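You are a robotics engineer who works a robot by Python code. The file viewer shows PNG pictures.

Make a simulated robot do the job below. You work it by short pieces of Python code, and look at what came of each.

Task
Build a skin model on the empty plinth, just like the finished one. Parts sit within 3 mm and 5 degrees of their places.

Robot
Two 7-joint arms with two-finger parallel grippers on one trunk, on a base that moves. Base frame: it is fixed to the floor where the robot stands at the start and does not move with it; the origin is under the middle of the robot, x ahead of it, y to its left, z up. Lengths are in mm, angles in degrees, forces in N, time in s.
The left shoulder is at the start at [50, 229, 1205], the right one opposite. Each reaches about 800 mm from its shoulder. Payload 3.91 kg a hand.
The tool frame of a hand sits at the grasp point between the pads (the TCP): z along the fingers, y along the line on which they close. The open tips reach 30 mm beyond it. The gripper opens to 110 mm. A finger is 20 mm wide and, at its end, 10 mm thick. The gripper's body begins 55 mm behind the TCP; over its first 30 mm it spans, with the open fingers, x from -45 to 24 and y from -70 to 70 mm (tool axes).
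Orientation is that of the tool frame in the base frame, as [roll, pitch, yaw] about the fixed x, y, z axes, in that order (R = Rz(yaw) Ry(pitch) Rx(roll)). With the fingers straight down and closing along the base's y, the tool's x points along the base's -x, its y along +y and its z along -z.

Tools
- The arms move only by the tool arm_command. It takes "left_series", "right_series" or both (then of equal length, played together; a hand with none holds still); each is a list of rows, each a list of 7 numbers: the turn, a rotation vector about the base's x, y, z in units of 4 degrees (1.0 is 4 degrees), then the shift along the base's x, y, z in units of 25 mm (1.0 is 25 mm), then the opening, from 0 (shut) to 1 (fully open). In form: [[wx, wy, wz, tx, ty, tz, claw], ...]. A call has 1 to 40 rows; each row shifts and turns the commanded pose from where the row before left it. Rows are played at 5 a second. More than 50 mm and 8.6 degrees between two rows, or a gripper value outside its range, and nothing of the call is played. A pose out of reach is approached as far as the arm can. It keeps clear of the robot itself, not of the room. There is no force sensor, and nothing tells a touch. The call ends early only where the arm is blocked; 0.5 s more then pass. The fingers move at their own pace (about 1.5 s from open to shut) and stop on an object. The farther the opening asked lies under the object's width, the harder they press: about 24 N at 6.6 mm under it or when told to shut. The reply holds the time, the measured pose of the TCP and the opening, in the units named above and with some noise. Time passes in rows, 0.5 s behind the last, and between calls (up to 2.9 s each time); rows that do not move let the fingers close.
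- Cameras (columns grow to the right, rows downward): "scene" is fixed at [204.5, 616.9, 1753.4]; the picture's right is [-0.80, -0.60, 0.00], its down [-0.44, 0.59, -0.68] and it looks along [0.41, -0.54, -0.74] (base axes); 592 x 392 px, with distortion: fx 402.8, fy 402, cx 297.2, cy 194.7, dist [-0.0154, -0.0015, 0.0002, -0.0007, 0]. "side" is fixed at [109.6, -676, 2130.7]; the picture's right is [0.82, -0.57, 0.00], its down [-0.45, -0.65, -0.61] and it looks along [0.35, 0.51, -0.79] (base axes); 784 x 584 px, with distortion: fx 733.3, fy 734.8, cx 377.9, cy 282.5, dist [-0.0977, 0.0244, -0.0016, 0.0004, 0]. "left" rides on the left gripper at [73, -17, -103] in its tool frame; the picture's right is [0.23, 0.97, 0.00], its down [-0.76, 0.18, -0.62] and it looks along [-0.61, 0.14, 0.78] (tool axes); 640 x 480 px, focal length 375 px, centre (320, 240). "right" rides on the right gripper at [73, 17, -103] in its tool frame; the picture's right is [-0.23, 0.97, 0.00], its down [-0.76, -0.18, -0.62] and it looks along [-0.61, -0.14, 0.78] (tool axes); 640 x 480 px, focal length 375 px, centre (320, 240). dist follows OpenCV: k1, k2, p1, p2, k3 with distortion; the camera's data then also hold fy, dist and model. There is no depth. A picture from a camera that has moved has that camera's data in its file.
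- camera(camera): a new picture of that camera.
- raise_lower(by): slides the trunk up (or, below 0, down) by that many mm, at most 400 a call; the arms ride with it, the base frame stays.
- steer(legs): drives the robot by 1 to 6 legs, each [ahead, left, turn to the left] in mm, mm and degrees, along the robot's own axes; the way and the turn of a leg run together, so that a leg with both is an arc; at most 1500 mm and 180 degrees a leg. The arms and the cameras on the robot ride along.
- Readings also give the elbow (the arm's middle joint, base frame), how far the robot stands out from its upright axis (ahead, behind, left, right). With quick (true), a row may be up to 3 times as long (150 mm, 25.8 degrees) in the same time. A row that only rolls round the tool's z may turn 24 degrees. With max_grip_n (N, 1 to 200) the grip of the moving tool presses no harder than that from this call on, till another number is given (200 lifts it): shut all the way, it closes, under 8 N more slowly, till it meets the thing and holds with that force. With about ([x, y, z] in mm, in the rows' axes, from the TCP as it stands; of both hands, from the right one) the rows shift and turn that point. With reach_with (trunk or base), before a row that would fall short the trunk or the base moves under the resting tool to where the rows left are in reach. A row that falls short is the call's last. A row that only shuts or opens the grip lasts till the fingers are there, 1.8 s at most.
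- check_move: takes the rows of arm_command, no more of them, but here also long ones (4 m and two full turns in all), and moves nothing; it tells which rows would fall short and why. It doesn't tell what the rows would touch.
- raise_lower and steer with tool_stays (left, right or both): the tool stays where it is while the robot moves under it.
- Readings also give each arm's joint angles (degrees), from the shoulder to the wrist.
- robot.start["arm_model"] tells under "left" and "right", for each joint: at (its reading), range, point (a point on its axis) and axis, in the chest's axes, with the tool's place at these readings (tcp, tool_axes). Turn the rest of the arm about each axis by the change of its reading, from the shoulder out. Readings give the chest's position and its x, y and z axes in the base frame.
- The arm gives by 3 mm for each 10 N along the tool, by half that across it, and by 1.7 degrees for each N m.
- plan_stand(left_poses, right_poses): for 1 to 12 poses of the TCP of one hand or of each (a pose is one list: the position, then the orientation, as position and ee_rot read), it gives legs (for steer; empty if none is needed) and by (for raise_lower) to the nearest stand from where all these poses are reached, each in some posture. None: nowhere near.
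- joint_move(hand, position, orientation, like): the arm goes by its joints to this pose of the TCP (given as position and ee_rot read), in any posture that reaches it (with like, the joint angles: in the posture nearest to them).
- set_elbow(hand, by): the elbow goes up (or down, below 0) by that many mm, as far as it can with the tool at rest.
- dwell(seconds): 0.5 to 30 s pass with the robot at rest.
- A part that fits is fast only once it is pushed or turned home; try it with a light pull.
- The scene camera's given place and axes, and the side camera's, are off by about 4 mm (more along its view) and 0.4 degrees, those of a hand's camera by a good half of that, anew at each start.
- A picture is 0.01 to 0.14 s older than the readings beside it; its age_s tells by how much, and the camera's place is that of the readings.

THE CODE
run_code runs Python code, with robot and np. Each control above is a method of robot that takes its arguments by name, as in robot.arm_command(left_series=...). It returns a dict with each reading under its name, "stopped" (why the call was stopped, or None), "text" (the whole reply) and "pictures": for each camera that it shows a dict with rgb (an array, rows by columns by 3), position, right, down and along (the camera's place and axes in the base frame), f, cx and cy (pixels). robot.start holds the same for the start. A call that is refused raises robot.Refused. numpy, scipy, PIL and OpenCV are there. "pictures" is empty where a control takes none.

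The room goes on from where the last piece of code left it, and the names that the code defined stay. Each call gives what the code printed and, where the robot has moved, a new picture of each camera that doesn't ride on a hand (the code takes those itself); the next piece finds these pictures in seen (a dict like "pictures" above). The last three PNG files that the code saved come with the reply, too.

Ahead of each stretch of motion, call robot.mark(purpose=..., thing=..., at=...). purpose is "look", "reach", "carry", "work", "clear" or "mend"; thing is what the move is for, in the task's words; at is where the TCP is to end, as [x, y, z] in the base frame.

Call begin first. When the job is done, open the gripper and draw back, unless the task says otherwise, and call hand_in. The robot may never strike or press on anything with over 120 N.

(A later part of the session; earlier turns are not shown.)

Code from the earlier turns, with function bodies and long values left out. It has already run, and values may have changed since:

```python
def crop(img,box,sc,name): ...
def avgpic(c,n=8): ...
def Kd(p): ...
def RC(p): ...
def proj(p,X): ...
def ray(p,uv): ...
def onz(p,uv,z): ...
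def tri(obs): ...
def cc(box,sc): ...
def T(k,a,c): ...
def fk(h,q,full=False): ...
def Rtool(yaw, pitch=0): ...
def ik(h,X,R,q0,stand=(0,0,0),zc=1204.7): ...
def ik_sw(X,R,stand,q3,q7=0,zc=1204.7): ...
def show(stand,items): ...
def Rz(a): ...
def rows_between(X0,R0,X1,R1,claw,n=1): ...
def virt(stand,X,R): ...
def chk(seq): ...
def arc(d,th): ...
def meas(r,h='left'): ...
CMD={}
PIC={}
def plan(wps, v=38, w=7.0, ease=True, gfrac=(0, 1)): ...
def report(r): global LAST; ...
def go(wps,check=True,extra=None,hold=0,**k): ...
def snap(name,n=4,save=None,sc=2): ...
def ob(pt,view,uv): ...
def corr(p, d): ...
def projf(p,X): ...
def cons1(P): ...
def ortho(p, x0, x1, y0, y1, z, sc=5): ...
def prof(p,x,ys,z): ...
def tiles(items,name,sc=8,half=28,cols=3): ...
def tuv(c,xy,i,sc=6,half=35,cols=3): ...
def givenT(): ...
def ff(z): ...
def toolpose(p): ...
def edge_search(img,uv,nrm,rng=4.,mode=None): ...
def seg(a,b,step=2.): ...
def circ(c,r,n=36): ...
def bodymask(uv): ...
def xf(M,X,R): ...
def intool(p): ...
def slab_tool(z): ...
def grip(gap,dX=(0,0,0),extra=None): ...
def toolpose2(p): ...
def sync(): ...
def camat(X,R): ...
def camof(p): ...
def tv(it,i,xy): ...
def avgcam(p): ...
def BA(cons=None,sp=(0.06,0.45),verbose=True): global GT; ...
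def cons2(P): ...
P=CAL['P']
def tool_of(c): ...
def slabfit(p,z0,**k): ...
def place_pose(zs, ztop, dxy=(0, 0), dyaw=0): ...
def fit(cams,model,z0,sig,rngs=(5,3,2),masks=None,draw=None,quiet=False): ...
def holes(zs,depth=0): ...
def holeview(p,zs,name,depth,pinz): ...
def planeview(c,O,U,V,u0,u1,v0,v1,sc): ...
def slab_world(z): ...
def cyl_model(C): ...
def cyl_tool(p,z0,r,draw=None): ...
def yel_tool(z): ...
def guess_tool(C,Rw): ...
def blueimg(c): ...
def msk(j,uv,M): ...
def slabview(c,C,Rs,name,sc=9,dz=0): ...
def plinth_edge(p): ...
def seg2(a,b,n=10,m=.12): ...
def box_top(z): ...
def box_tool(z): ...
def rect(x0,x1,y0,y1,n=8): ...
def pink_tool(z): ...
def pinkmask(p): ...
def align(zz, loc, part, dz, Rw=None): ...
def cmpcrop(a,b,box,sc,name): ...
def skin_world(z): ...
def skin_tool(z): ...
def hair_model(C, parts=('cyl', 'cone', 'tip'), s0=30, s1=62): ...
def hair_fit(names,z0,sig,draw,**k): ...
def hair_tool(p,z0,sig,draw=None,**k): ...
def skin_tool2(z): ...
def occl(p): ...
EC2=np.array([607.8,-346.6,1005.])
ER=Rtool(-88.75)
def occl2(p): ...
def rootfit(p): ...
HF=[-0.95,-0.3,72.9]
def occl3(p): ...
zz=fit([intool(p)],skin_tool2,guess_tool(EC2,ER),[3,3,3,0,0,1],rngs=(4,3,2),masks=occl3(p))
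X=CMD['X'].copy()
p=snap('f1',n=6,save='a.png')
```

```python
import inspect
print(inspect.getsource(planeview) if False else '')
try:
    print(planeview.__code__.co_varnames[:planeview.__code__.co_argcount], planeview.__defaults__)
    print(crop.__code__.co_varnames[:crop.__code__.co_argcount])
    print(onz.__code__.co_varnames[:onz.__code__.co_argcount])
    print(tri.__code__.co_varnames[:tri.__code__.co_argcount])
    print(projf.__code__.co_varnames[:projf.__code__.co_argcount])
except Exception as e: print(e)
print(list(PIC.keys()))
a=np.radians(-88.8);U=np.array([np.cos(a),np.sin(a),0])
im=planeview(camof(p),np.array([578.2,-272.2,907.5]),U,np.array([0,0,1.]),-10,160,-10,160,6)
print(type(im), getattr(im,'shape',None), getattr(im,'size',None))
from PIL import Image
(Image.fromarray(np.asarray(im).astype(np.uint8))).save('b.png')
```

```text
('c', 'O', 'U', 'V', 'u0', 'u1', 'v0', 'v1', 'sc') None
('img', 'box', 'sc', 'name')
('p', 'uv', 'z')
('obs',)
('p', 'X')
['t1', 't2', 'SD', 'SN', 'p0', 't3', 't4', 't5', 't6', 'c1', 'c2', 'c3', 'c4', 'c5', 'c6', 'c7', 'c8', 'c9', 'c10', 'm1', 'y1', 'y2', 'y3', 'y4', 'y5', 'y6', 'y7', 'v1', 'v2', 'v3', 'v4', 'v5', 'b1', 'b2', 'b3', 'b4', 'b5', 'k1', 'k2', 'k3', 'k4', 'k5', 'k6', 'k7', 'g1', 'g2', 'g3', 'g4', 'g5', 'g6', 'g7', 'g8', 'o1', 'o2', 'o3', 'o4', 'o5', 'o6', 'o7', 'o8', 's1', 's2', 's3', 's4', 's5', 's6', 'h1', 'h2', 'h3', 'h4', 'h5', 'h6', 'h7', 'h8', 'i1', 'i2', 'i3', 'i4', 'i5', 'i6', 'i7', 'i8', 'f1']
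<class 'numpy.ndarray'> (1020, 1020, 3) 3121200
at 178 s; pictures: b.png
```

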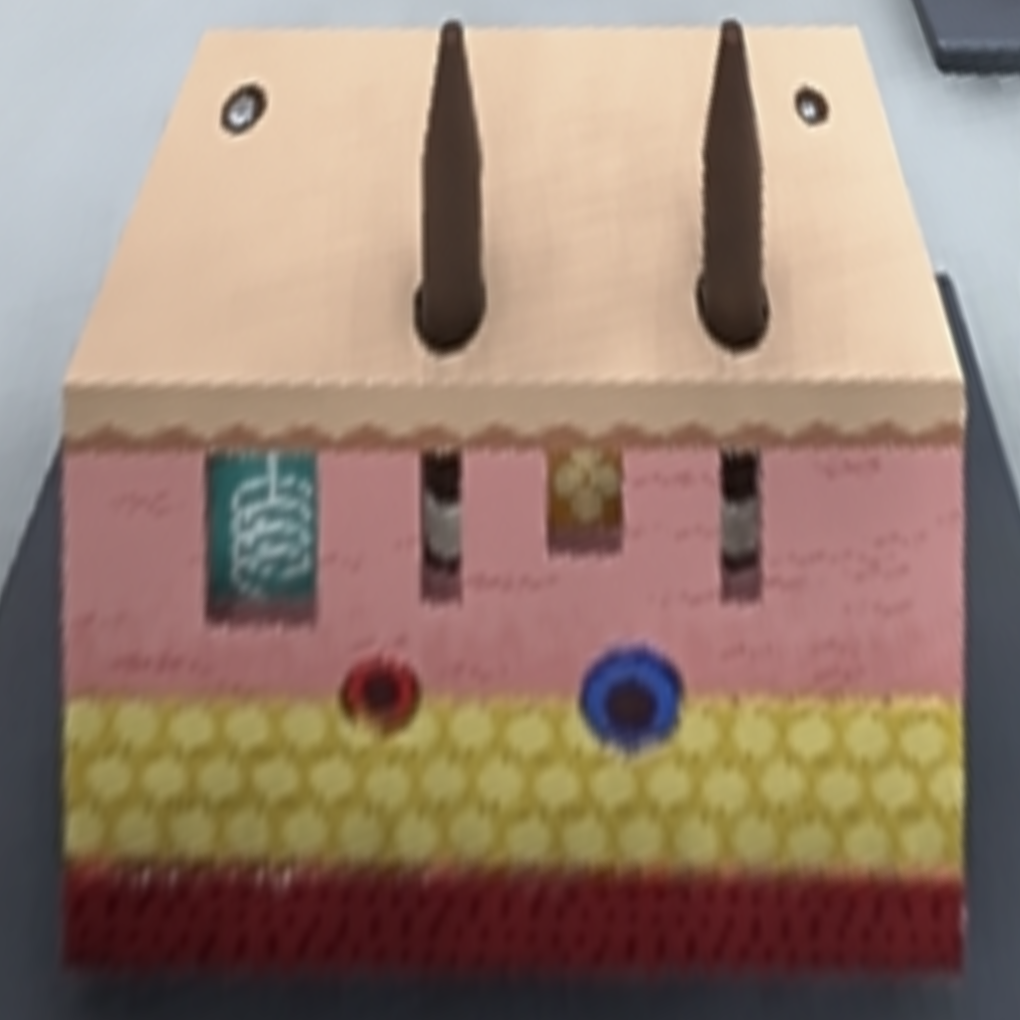

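```python
for k,v in P.items():
    try: print(k,np.round(v,1))
    except Exception as e: print(k,e)
for k in PIC:
    try:
        c=camof(PIC[k]); print(k,np.round(c['position']),np.round(c['along'],2))
    except Exception as e: print(k,'err',e)
```

```text
redh1 [790.9 421.  900.4]
redh2 [910.8 417.2 900.3]
pinkh1 [760.2 336.3 926.8]
pinkh2 [880.  343.5 926.6]
yelh1 [595.5 320.4 913.2]
yelh2 [715.5 321.5 913.1]
skinh1 [593.2 418.2 897.1]
skinh2 [713.2 420.8 897.1]
skinH1 [641.7 388.9 897.1]
skinH2 [691.6 390.1 897.1]
hair1 [707.6 236.3 974.3]
hair2 [767.9 239.2 972.7]
red2 [927.3 456.6 900.3]
red3 [924.6 400.7 900.3]
red4 [775.6 405.6 900.2]
pink1 [744.2 351.5 926.6]
pink2 [893.9 360.7 926.6]
pink3 [897.6 304.7 926.7]
pink4 [747.9 295.4 926.6]
yel2 [730.3 361.6 913.2]
yel3 [730.8 305.5 913.1]
yel4 [581.5 303.6 913. ]
skin1 [576.7 433.  897.1]
skin2 [727.8 437.2 897.1]
skin3 [728.9 381.3 897.1]
skin4 [578.8 377.4 897. ]
pinL_top [ 617.9 -286.5 1003.9]
pinL_bot [ 617.9 -286.5  907.1]
pinR_top [ 619.9 -406.5 1003.5]
pinR_bot [ 619.9 -406.5  907.1]
pl_FL [ 545.9 -239.3  906.9]
pl_BL [ 663.1 -237.   907.1]
pl_BR [ 667.8 -454.2  907. ]
pl_FR [ 548.7 -458.   906.9]
pl_FLb [ 545.  -239.8  885.9]
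m_FL [ 857.5    5.1 1004.9]
m_BL [ 913.4    6.6 1004.5]
m_FR [ 860.4 -145.3 1003.6]
m_hL [ 897.7   -8.6 1005.3]
m_hair1 [ 868.4  -57.6 1055.5]
m_hair2 [ 869.8 -107.3 1055.1]
m_teal [858.8 -27.1 980.7]
m_or [860.4 -80.6 986.7]
m_red [858.8 -47.6 952. ]
m_blue [860.  -89.1 951.8]
m_FLb [858.1   5.1 907.2]
red4b [775.5 405.5 885.7]
red1 [777.1 461.4 900.2]
sockA [ 857.3 -260.1  921.2]
bolt [ 851.7 -239.5  883.1]
t1 [ 586.  289. 1163.] [ 0.61  0.15 -0.78]
t2 [ 749.  411. 1103.] [ 0.61  0.12 -0.78]
SD err 'Xm'
SN err 'Xm'
p0 [ 168.  144. 1338.] [ 0.61  0.14 -0.78]
t3 [ 771.  417. 1056.] [ 0.61  0.11 -0.78]
t4 [ 741.  407. 1025.] [ 0.61  0.12 -0.78]
t5 [ 741.  407. 1025.] [ 0.61  0.12 -0.78]
t6 [ 705.  295. 1172.] [ 0.55  0.3  -0.78]
c1 [ 706.   36. 1172.] [ 0.55  0.3  -0.78]
c2 [ 722. -395. 1178.] [-0.1   0.62 -0.78]
c3 [ 691. -424. 1159.] [-0.16  0.61 -0.78]
c4 [ 626. -429. 1146.] [-0.17  0.61 -0.77]
c5 [ 625. -428. 1144.] [-0.15  0.61 -0.78]
c6 [ 626. -428. 1130.] [-0.15  0.61 -0.78]
c7 [ 624. -429. 1047.] [-0.15  0.61 -0.78]
c8 [ 624. -429. 1047.] [-0.15  0.61 -0.78]
c9 [ 624. -429. 1045.] [-0.15  0.61 -0.78]
c10 [ 628. -416. 1170.] [-0.15  0.61 -0.78]
m1 [ 693. -128. 1182.] [ 0.53  0.34 -0.78]
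y1 [ 545.  250. 1109.] [ 0.61  0.15 -0.78]
y2 [ 581.  316. 1058.] [ 0.6   0.15 -0.78]
y3 [ 578.  316. 1028.] [ 0.61  0.15 -0.78]
y4 [ 624. -424. 1154.] [-0.15  0.61 -0.78]
y5 [ 623. -423. 1134.] [-0.15  0.61 -0.78]
y6 [ 624. -424. 1067.] [-0.15  0.61 -0.78]
y7 [ 624. -424. 1067.] [-0.15  0.61 -0.78]
v1 [ 673.  198. 1050.] [-0.27  0.57 -0.78]
v2 [ 674.  197. 1024.] [-0.27  0.56 -0.78]
v3 [ 624. -399. 1099.] [-0.15  0.6  -0.78]
v4 [ 625. -397. 1084.] [-0.15  0.6  -0.78]
v5 [ 625. -397. 1084.] [-0.15  0.6  -0.78]
b1 [ 654.  254. 1051.] [-0.6  -0.16 -0.78]
b2 [ 657.  253. 1027.] [-0.6  -0.16 -0.78]
b3 [ 623. -439. 1101.] [-0.14  0.61 -0.78]
b4 [ 624. -441. 1085.] [-0.14  0.61 -0.78]
b5 [ 624. -441. 1085.] [-0.14  0.61 -0.78]
k1 [ 895.  348. 1076.] [-0.6  -0.18 -0.78]
k2 [ 896.  350. 1034.] [-0.6  -0.19 -0.78]
k3 [ 623. -422. 1160.] [-0.15  0.61 -0.78]
k4 [ 627. -422. 1157.] [-0.16  0.61 -0.78]
k5 [ 624. -420. 1135.] [-0.15  0.6  -0.78]
k6 [ 624. -421. 1101.] [-0.15  0.6  -0.78]
k7 [ 624. -421. 1100.] [-0.15  0.6  -0.78]
g1 [ 715.  253. 1063.] [-0.6  -0.16 -0.78]
g2 [ 715.  255. 1043.] [-0.6  -0.16 -0.78]
g3 [ 716.  255. 1042.] [-0.61 -0.16 -0.78]
g4 [ 605. -377. 1157.] [-0.15  0.61 -0.78]
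g5 [ 605. -377. 1153.] [-0.15  0.6  -0.78]
g6 [ 606. -377. 1146.] [-0.15  0.6  -0.78]
g7 [ 606. -377. 1127.] [-0.15  0.6  -0.78]
g8 [ 606. -377. 1127.] [-0.15  0.6  -0.78]
o1 [ 710.  480. 1052.] [-0.58 -0.24 -0.78]
o2 [ 711.  479. 1033.] [-0.58 -0.24 -0.78]
o3 [ 712.  479. 1031.] [-0.58 -0.24 -0.78]
o4 [ 603. -431. 1146.] [-0.15  0.6  -0.78]
o5 [ 608. -434. 1142.] [-0.15  0.61 -0.78]
o6 [ 607. -433. 1141.] [-0.15  0.61 -0.78]
o7 [ 607. -433. 1127.] [-0.15  0.61 -0.78]
o8 [ 607. -433. 1128.] [-0.15  0.61 -0.78]
s1 [ 734.  423. 1044.] [-0.6  -0.16 -0.78]
s2 [ 734.  426. 1022.] [-0.6  -0.16 -0.78]
s3 [ 624. -425. 1145.] [-0.15  0.61 -0.78]
s4 [ 624. -427. 1144.] [-0.15  0.61 -0.78]
s5 [ 625. -426. 1131.] [-0.15  0.6  -0.78]
s6 [ 624. -426. 1129.] [-0.15  0.6  -0.78]
h1 [ 830.  198. 1111.] [-0.53  0.33 -0.78]
h2 [ 831.  198. 1060.] [-0.53  0.33 -0.78]
h3 [ 831.  198. 1061.] [-0.53  0.33 -0.78]
h4 [ 606. -455. 1187.] [-0.15  0.6  -0.78]
h5 [ 606. -458. 1181.] [-0.15  0.6  -0.78]
h6 [ 606. -458. 1163.] [-0.15  0.6  -0.78]
h7 [ 606. -457. 1143.] [-0.15  0.6  -0.78]
h8 [ 607. -457. 1143.] [-0.15  0.61 -0.78]
i1 [ 771.  196. 1111.] [-0.53  0.33 -0.78]
i2 [ 772.  195. 1061.] [-0.54  0.33 -0.78]
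i3 [ 772.  195. 1061.] [-0.53  0.33 -0.78]
i4 [ 606. -406. 1188.] [-0.15  0.6  -0.79]
i5 [ 606. -411. 1182.] [-0.15  0.61 -0.78]
i6 [ 606. -410. 1163.] [-0.15  0.61 -0.78]
i7 [ 606. -411. 1142.] [-0.15  0.61 -0.78]
i8 [ 605. -411. 1140.] [-0.15  0.61 -0.78]
f1 [ 433. -362. 1217.] [ 0.61  0.14 -0.78]
at 178 s; pictures: none, as the robot has not moved
```

```python
O=P['m_FLb'].copy(); Um=(P['m_FR']-P['m_FL']); Um[2]=0; Um/=np.linalg.norm(Um)
ims=[planeview(camof(PIC[k]),O,Um,np.array([0,0,1.]),-10,160,-10,160,4) for k in ('c1','m1')]
ims.append(planeview(camof(p),np.array([578.2,-272.2,907.5]),U,np.array([0,0,1.]),-10,160,-10,160,4))
Image.fromarray(np.hstack(ims).astype(np.uint8)).save('a.png')
sd=avgpic('side',6); sn=avgpic('scene',6)
def rgb(x): 
    return np.asarray(x['rgb'] if isinstance(x,dict) else x).astype(np.uint8)
A=rgb(sd);B=rgb(PIC['SD'])
box=(380,170,784,584)
Image.fromarray(np.hstack([np.asarray(Image.fromarray(i).crop(box).resize((808,828),Image.LANCZOS)) for i in (B,A)])).save('b.png')
A=rgb(sn);B=rgb(PIC['SN'])
box=(50,20,460,392)
Image.fromarray(np.hstack([np.asarray(Image.fromarray(i).crop(box).resize((820,744),Image.LANCZOS)) for i in (B,A)])).save('c.png')
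```

```text
at 178 s; pictures: b.png, c.png
```

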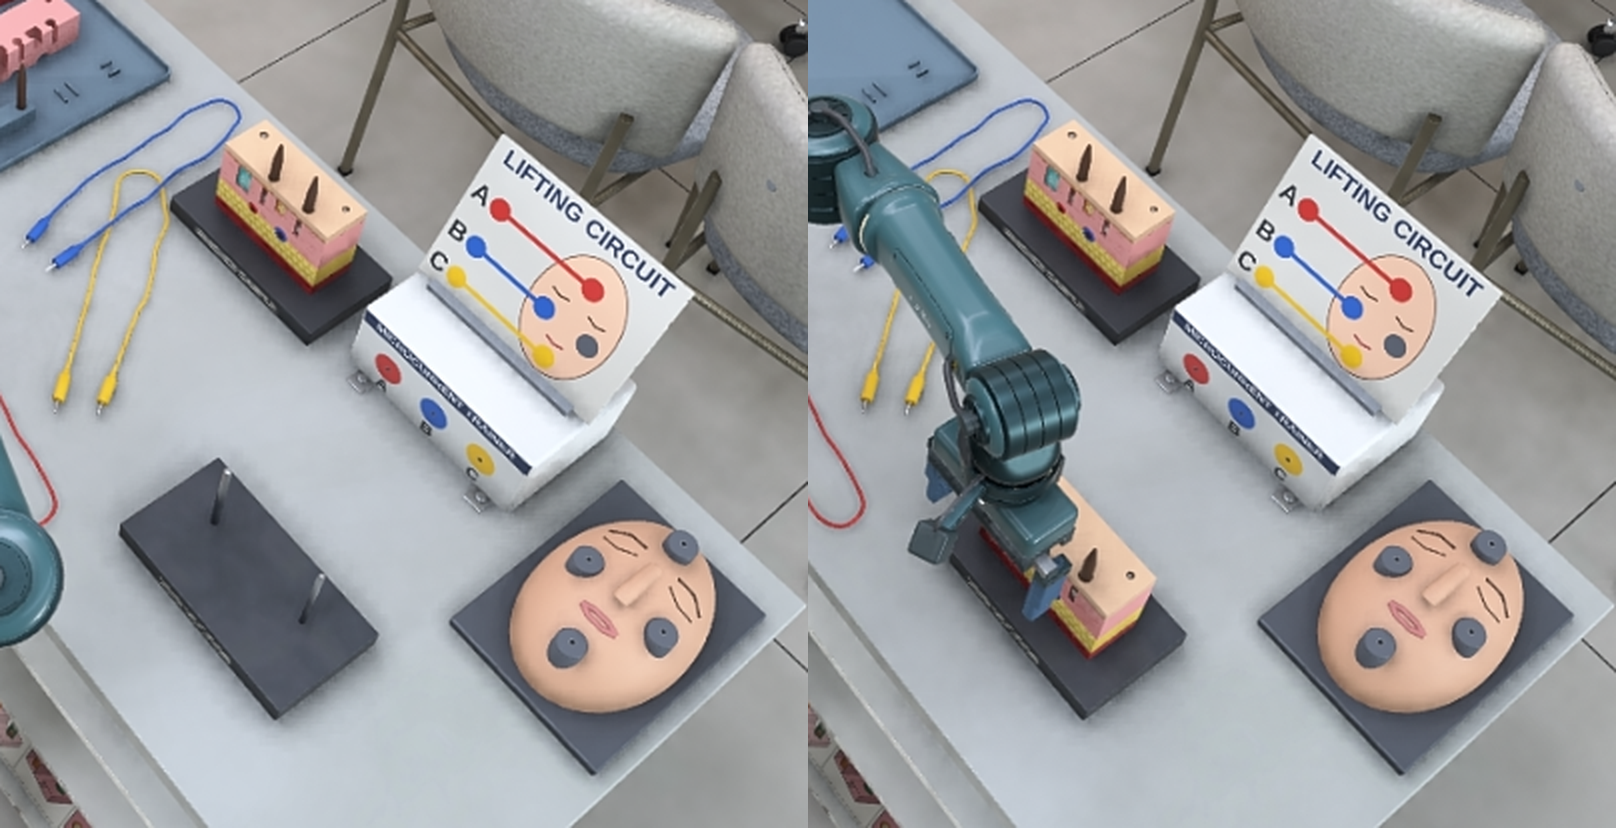

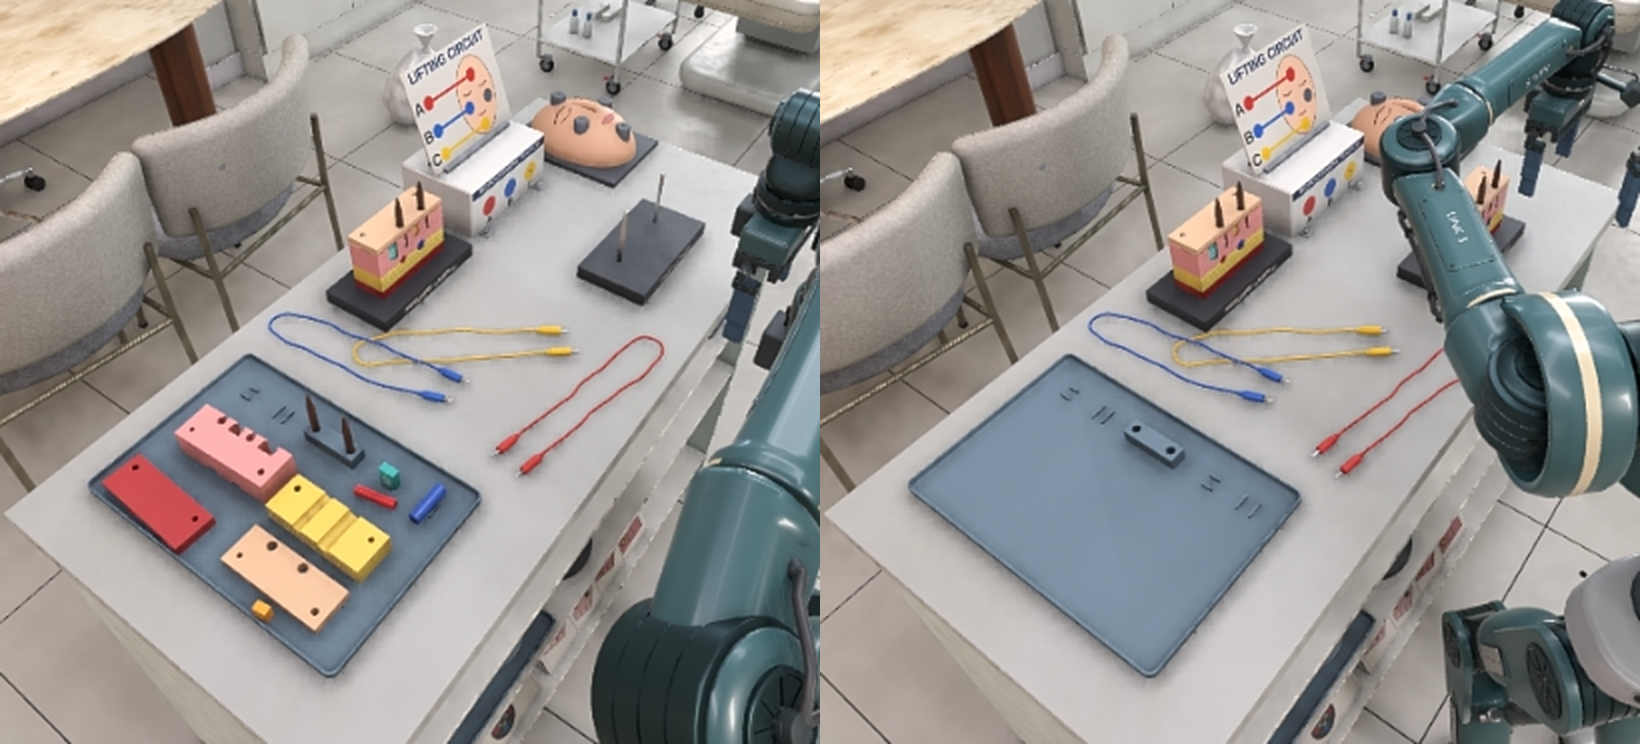

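```python
Image.fromarray(np.hstack(ims[1:]).astype(np.uint8)).save('a.png')
Image.fromarray(np.hstack([ims[0],ims[2]]).astype(np.uint8)).save('b.png')
```

```text
at 178 s; pictures: a.png, b.png
```

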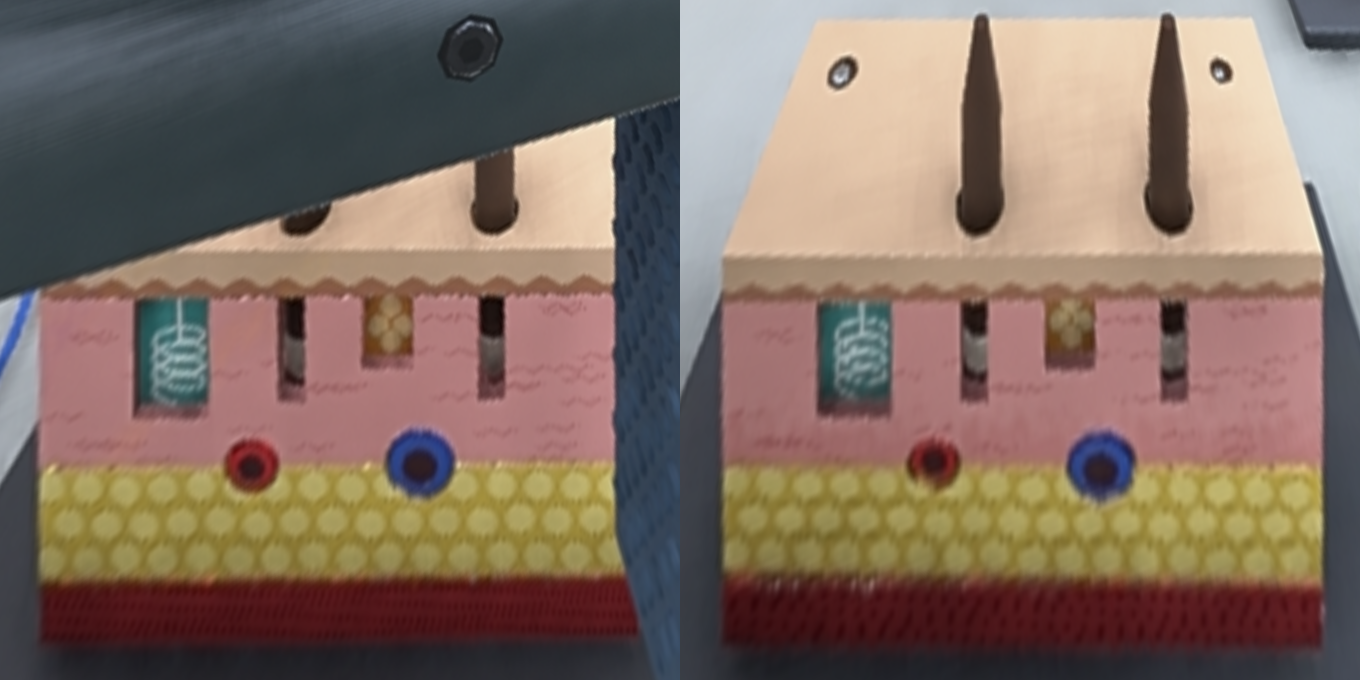

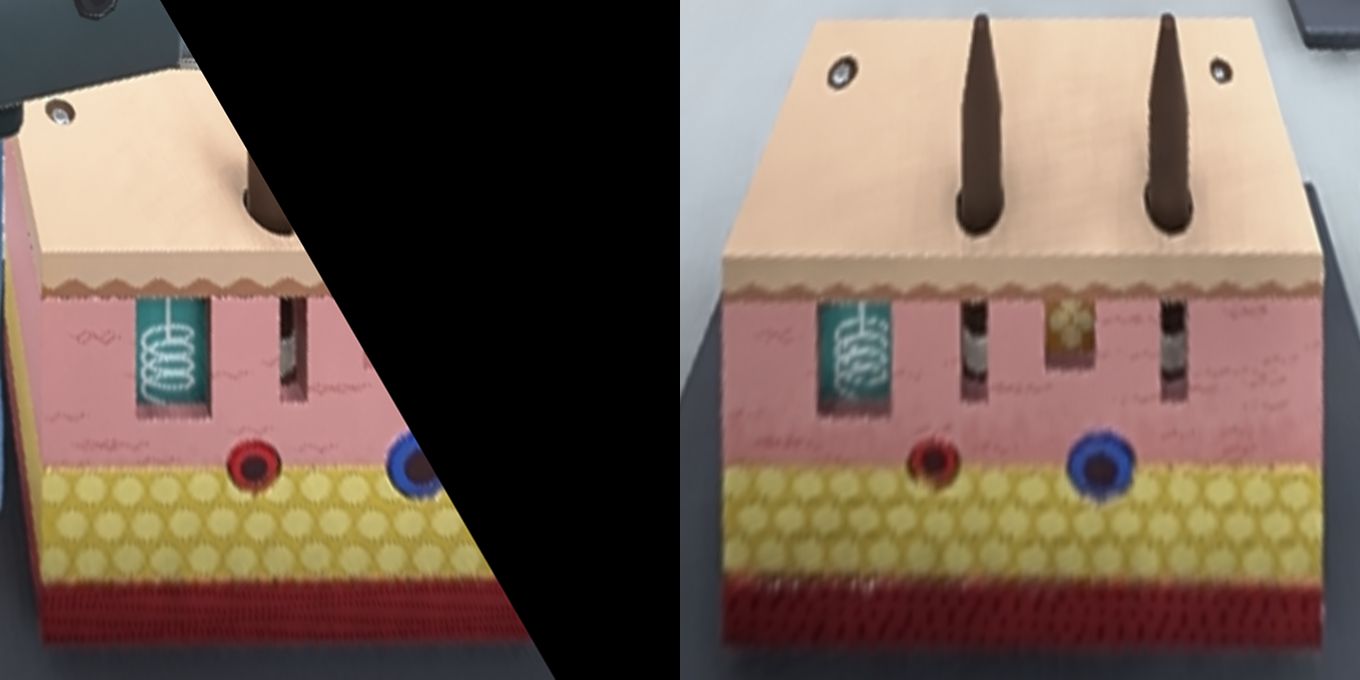

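Request:
hand_in()

```text
Handed in.
```

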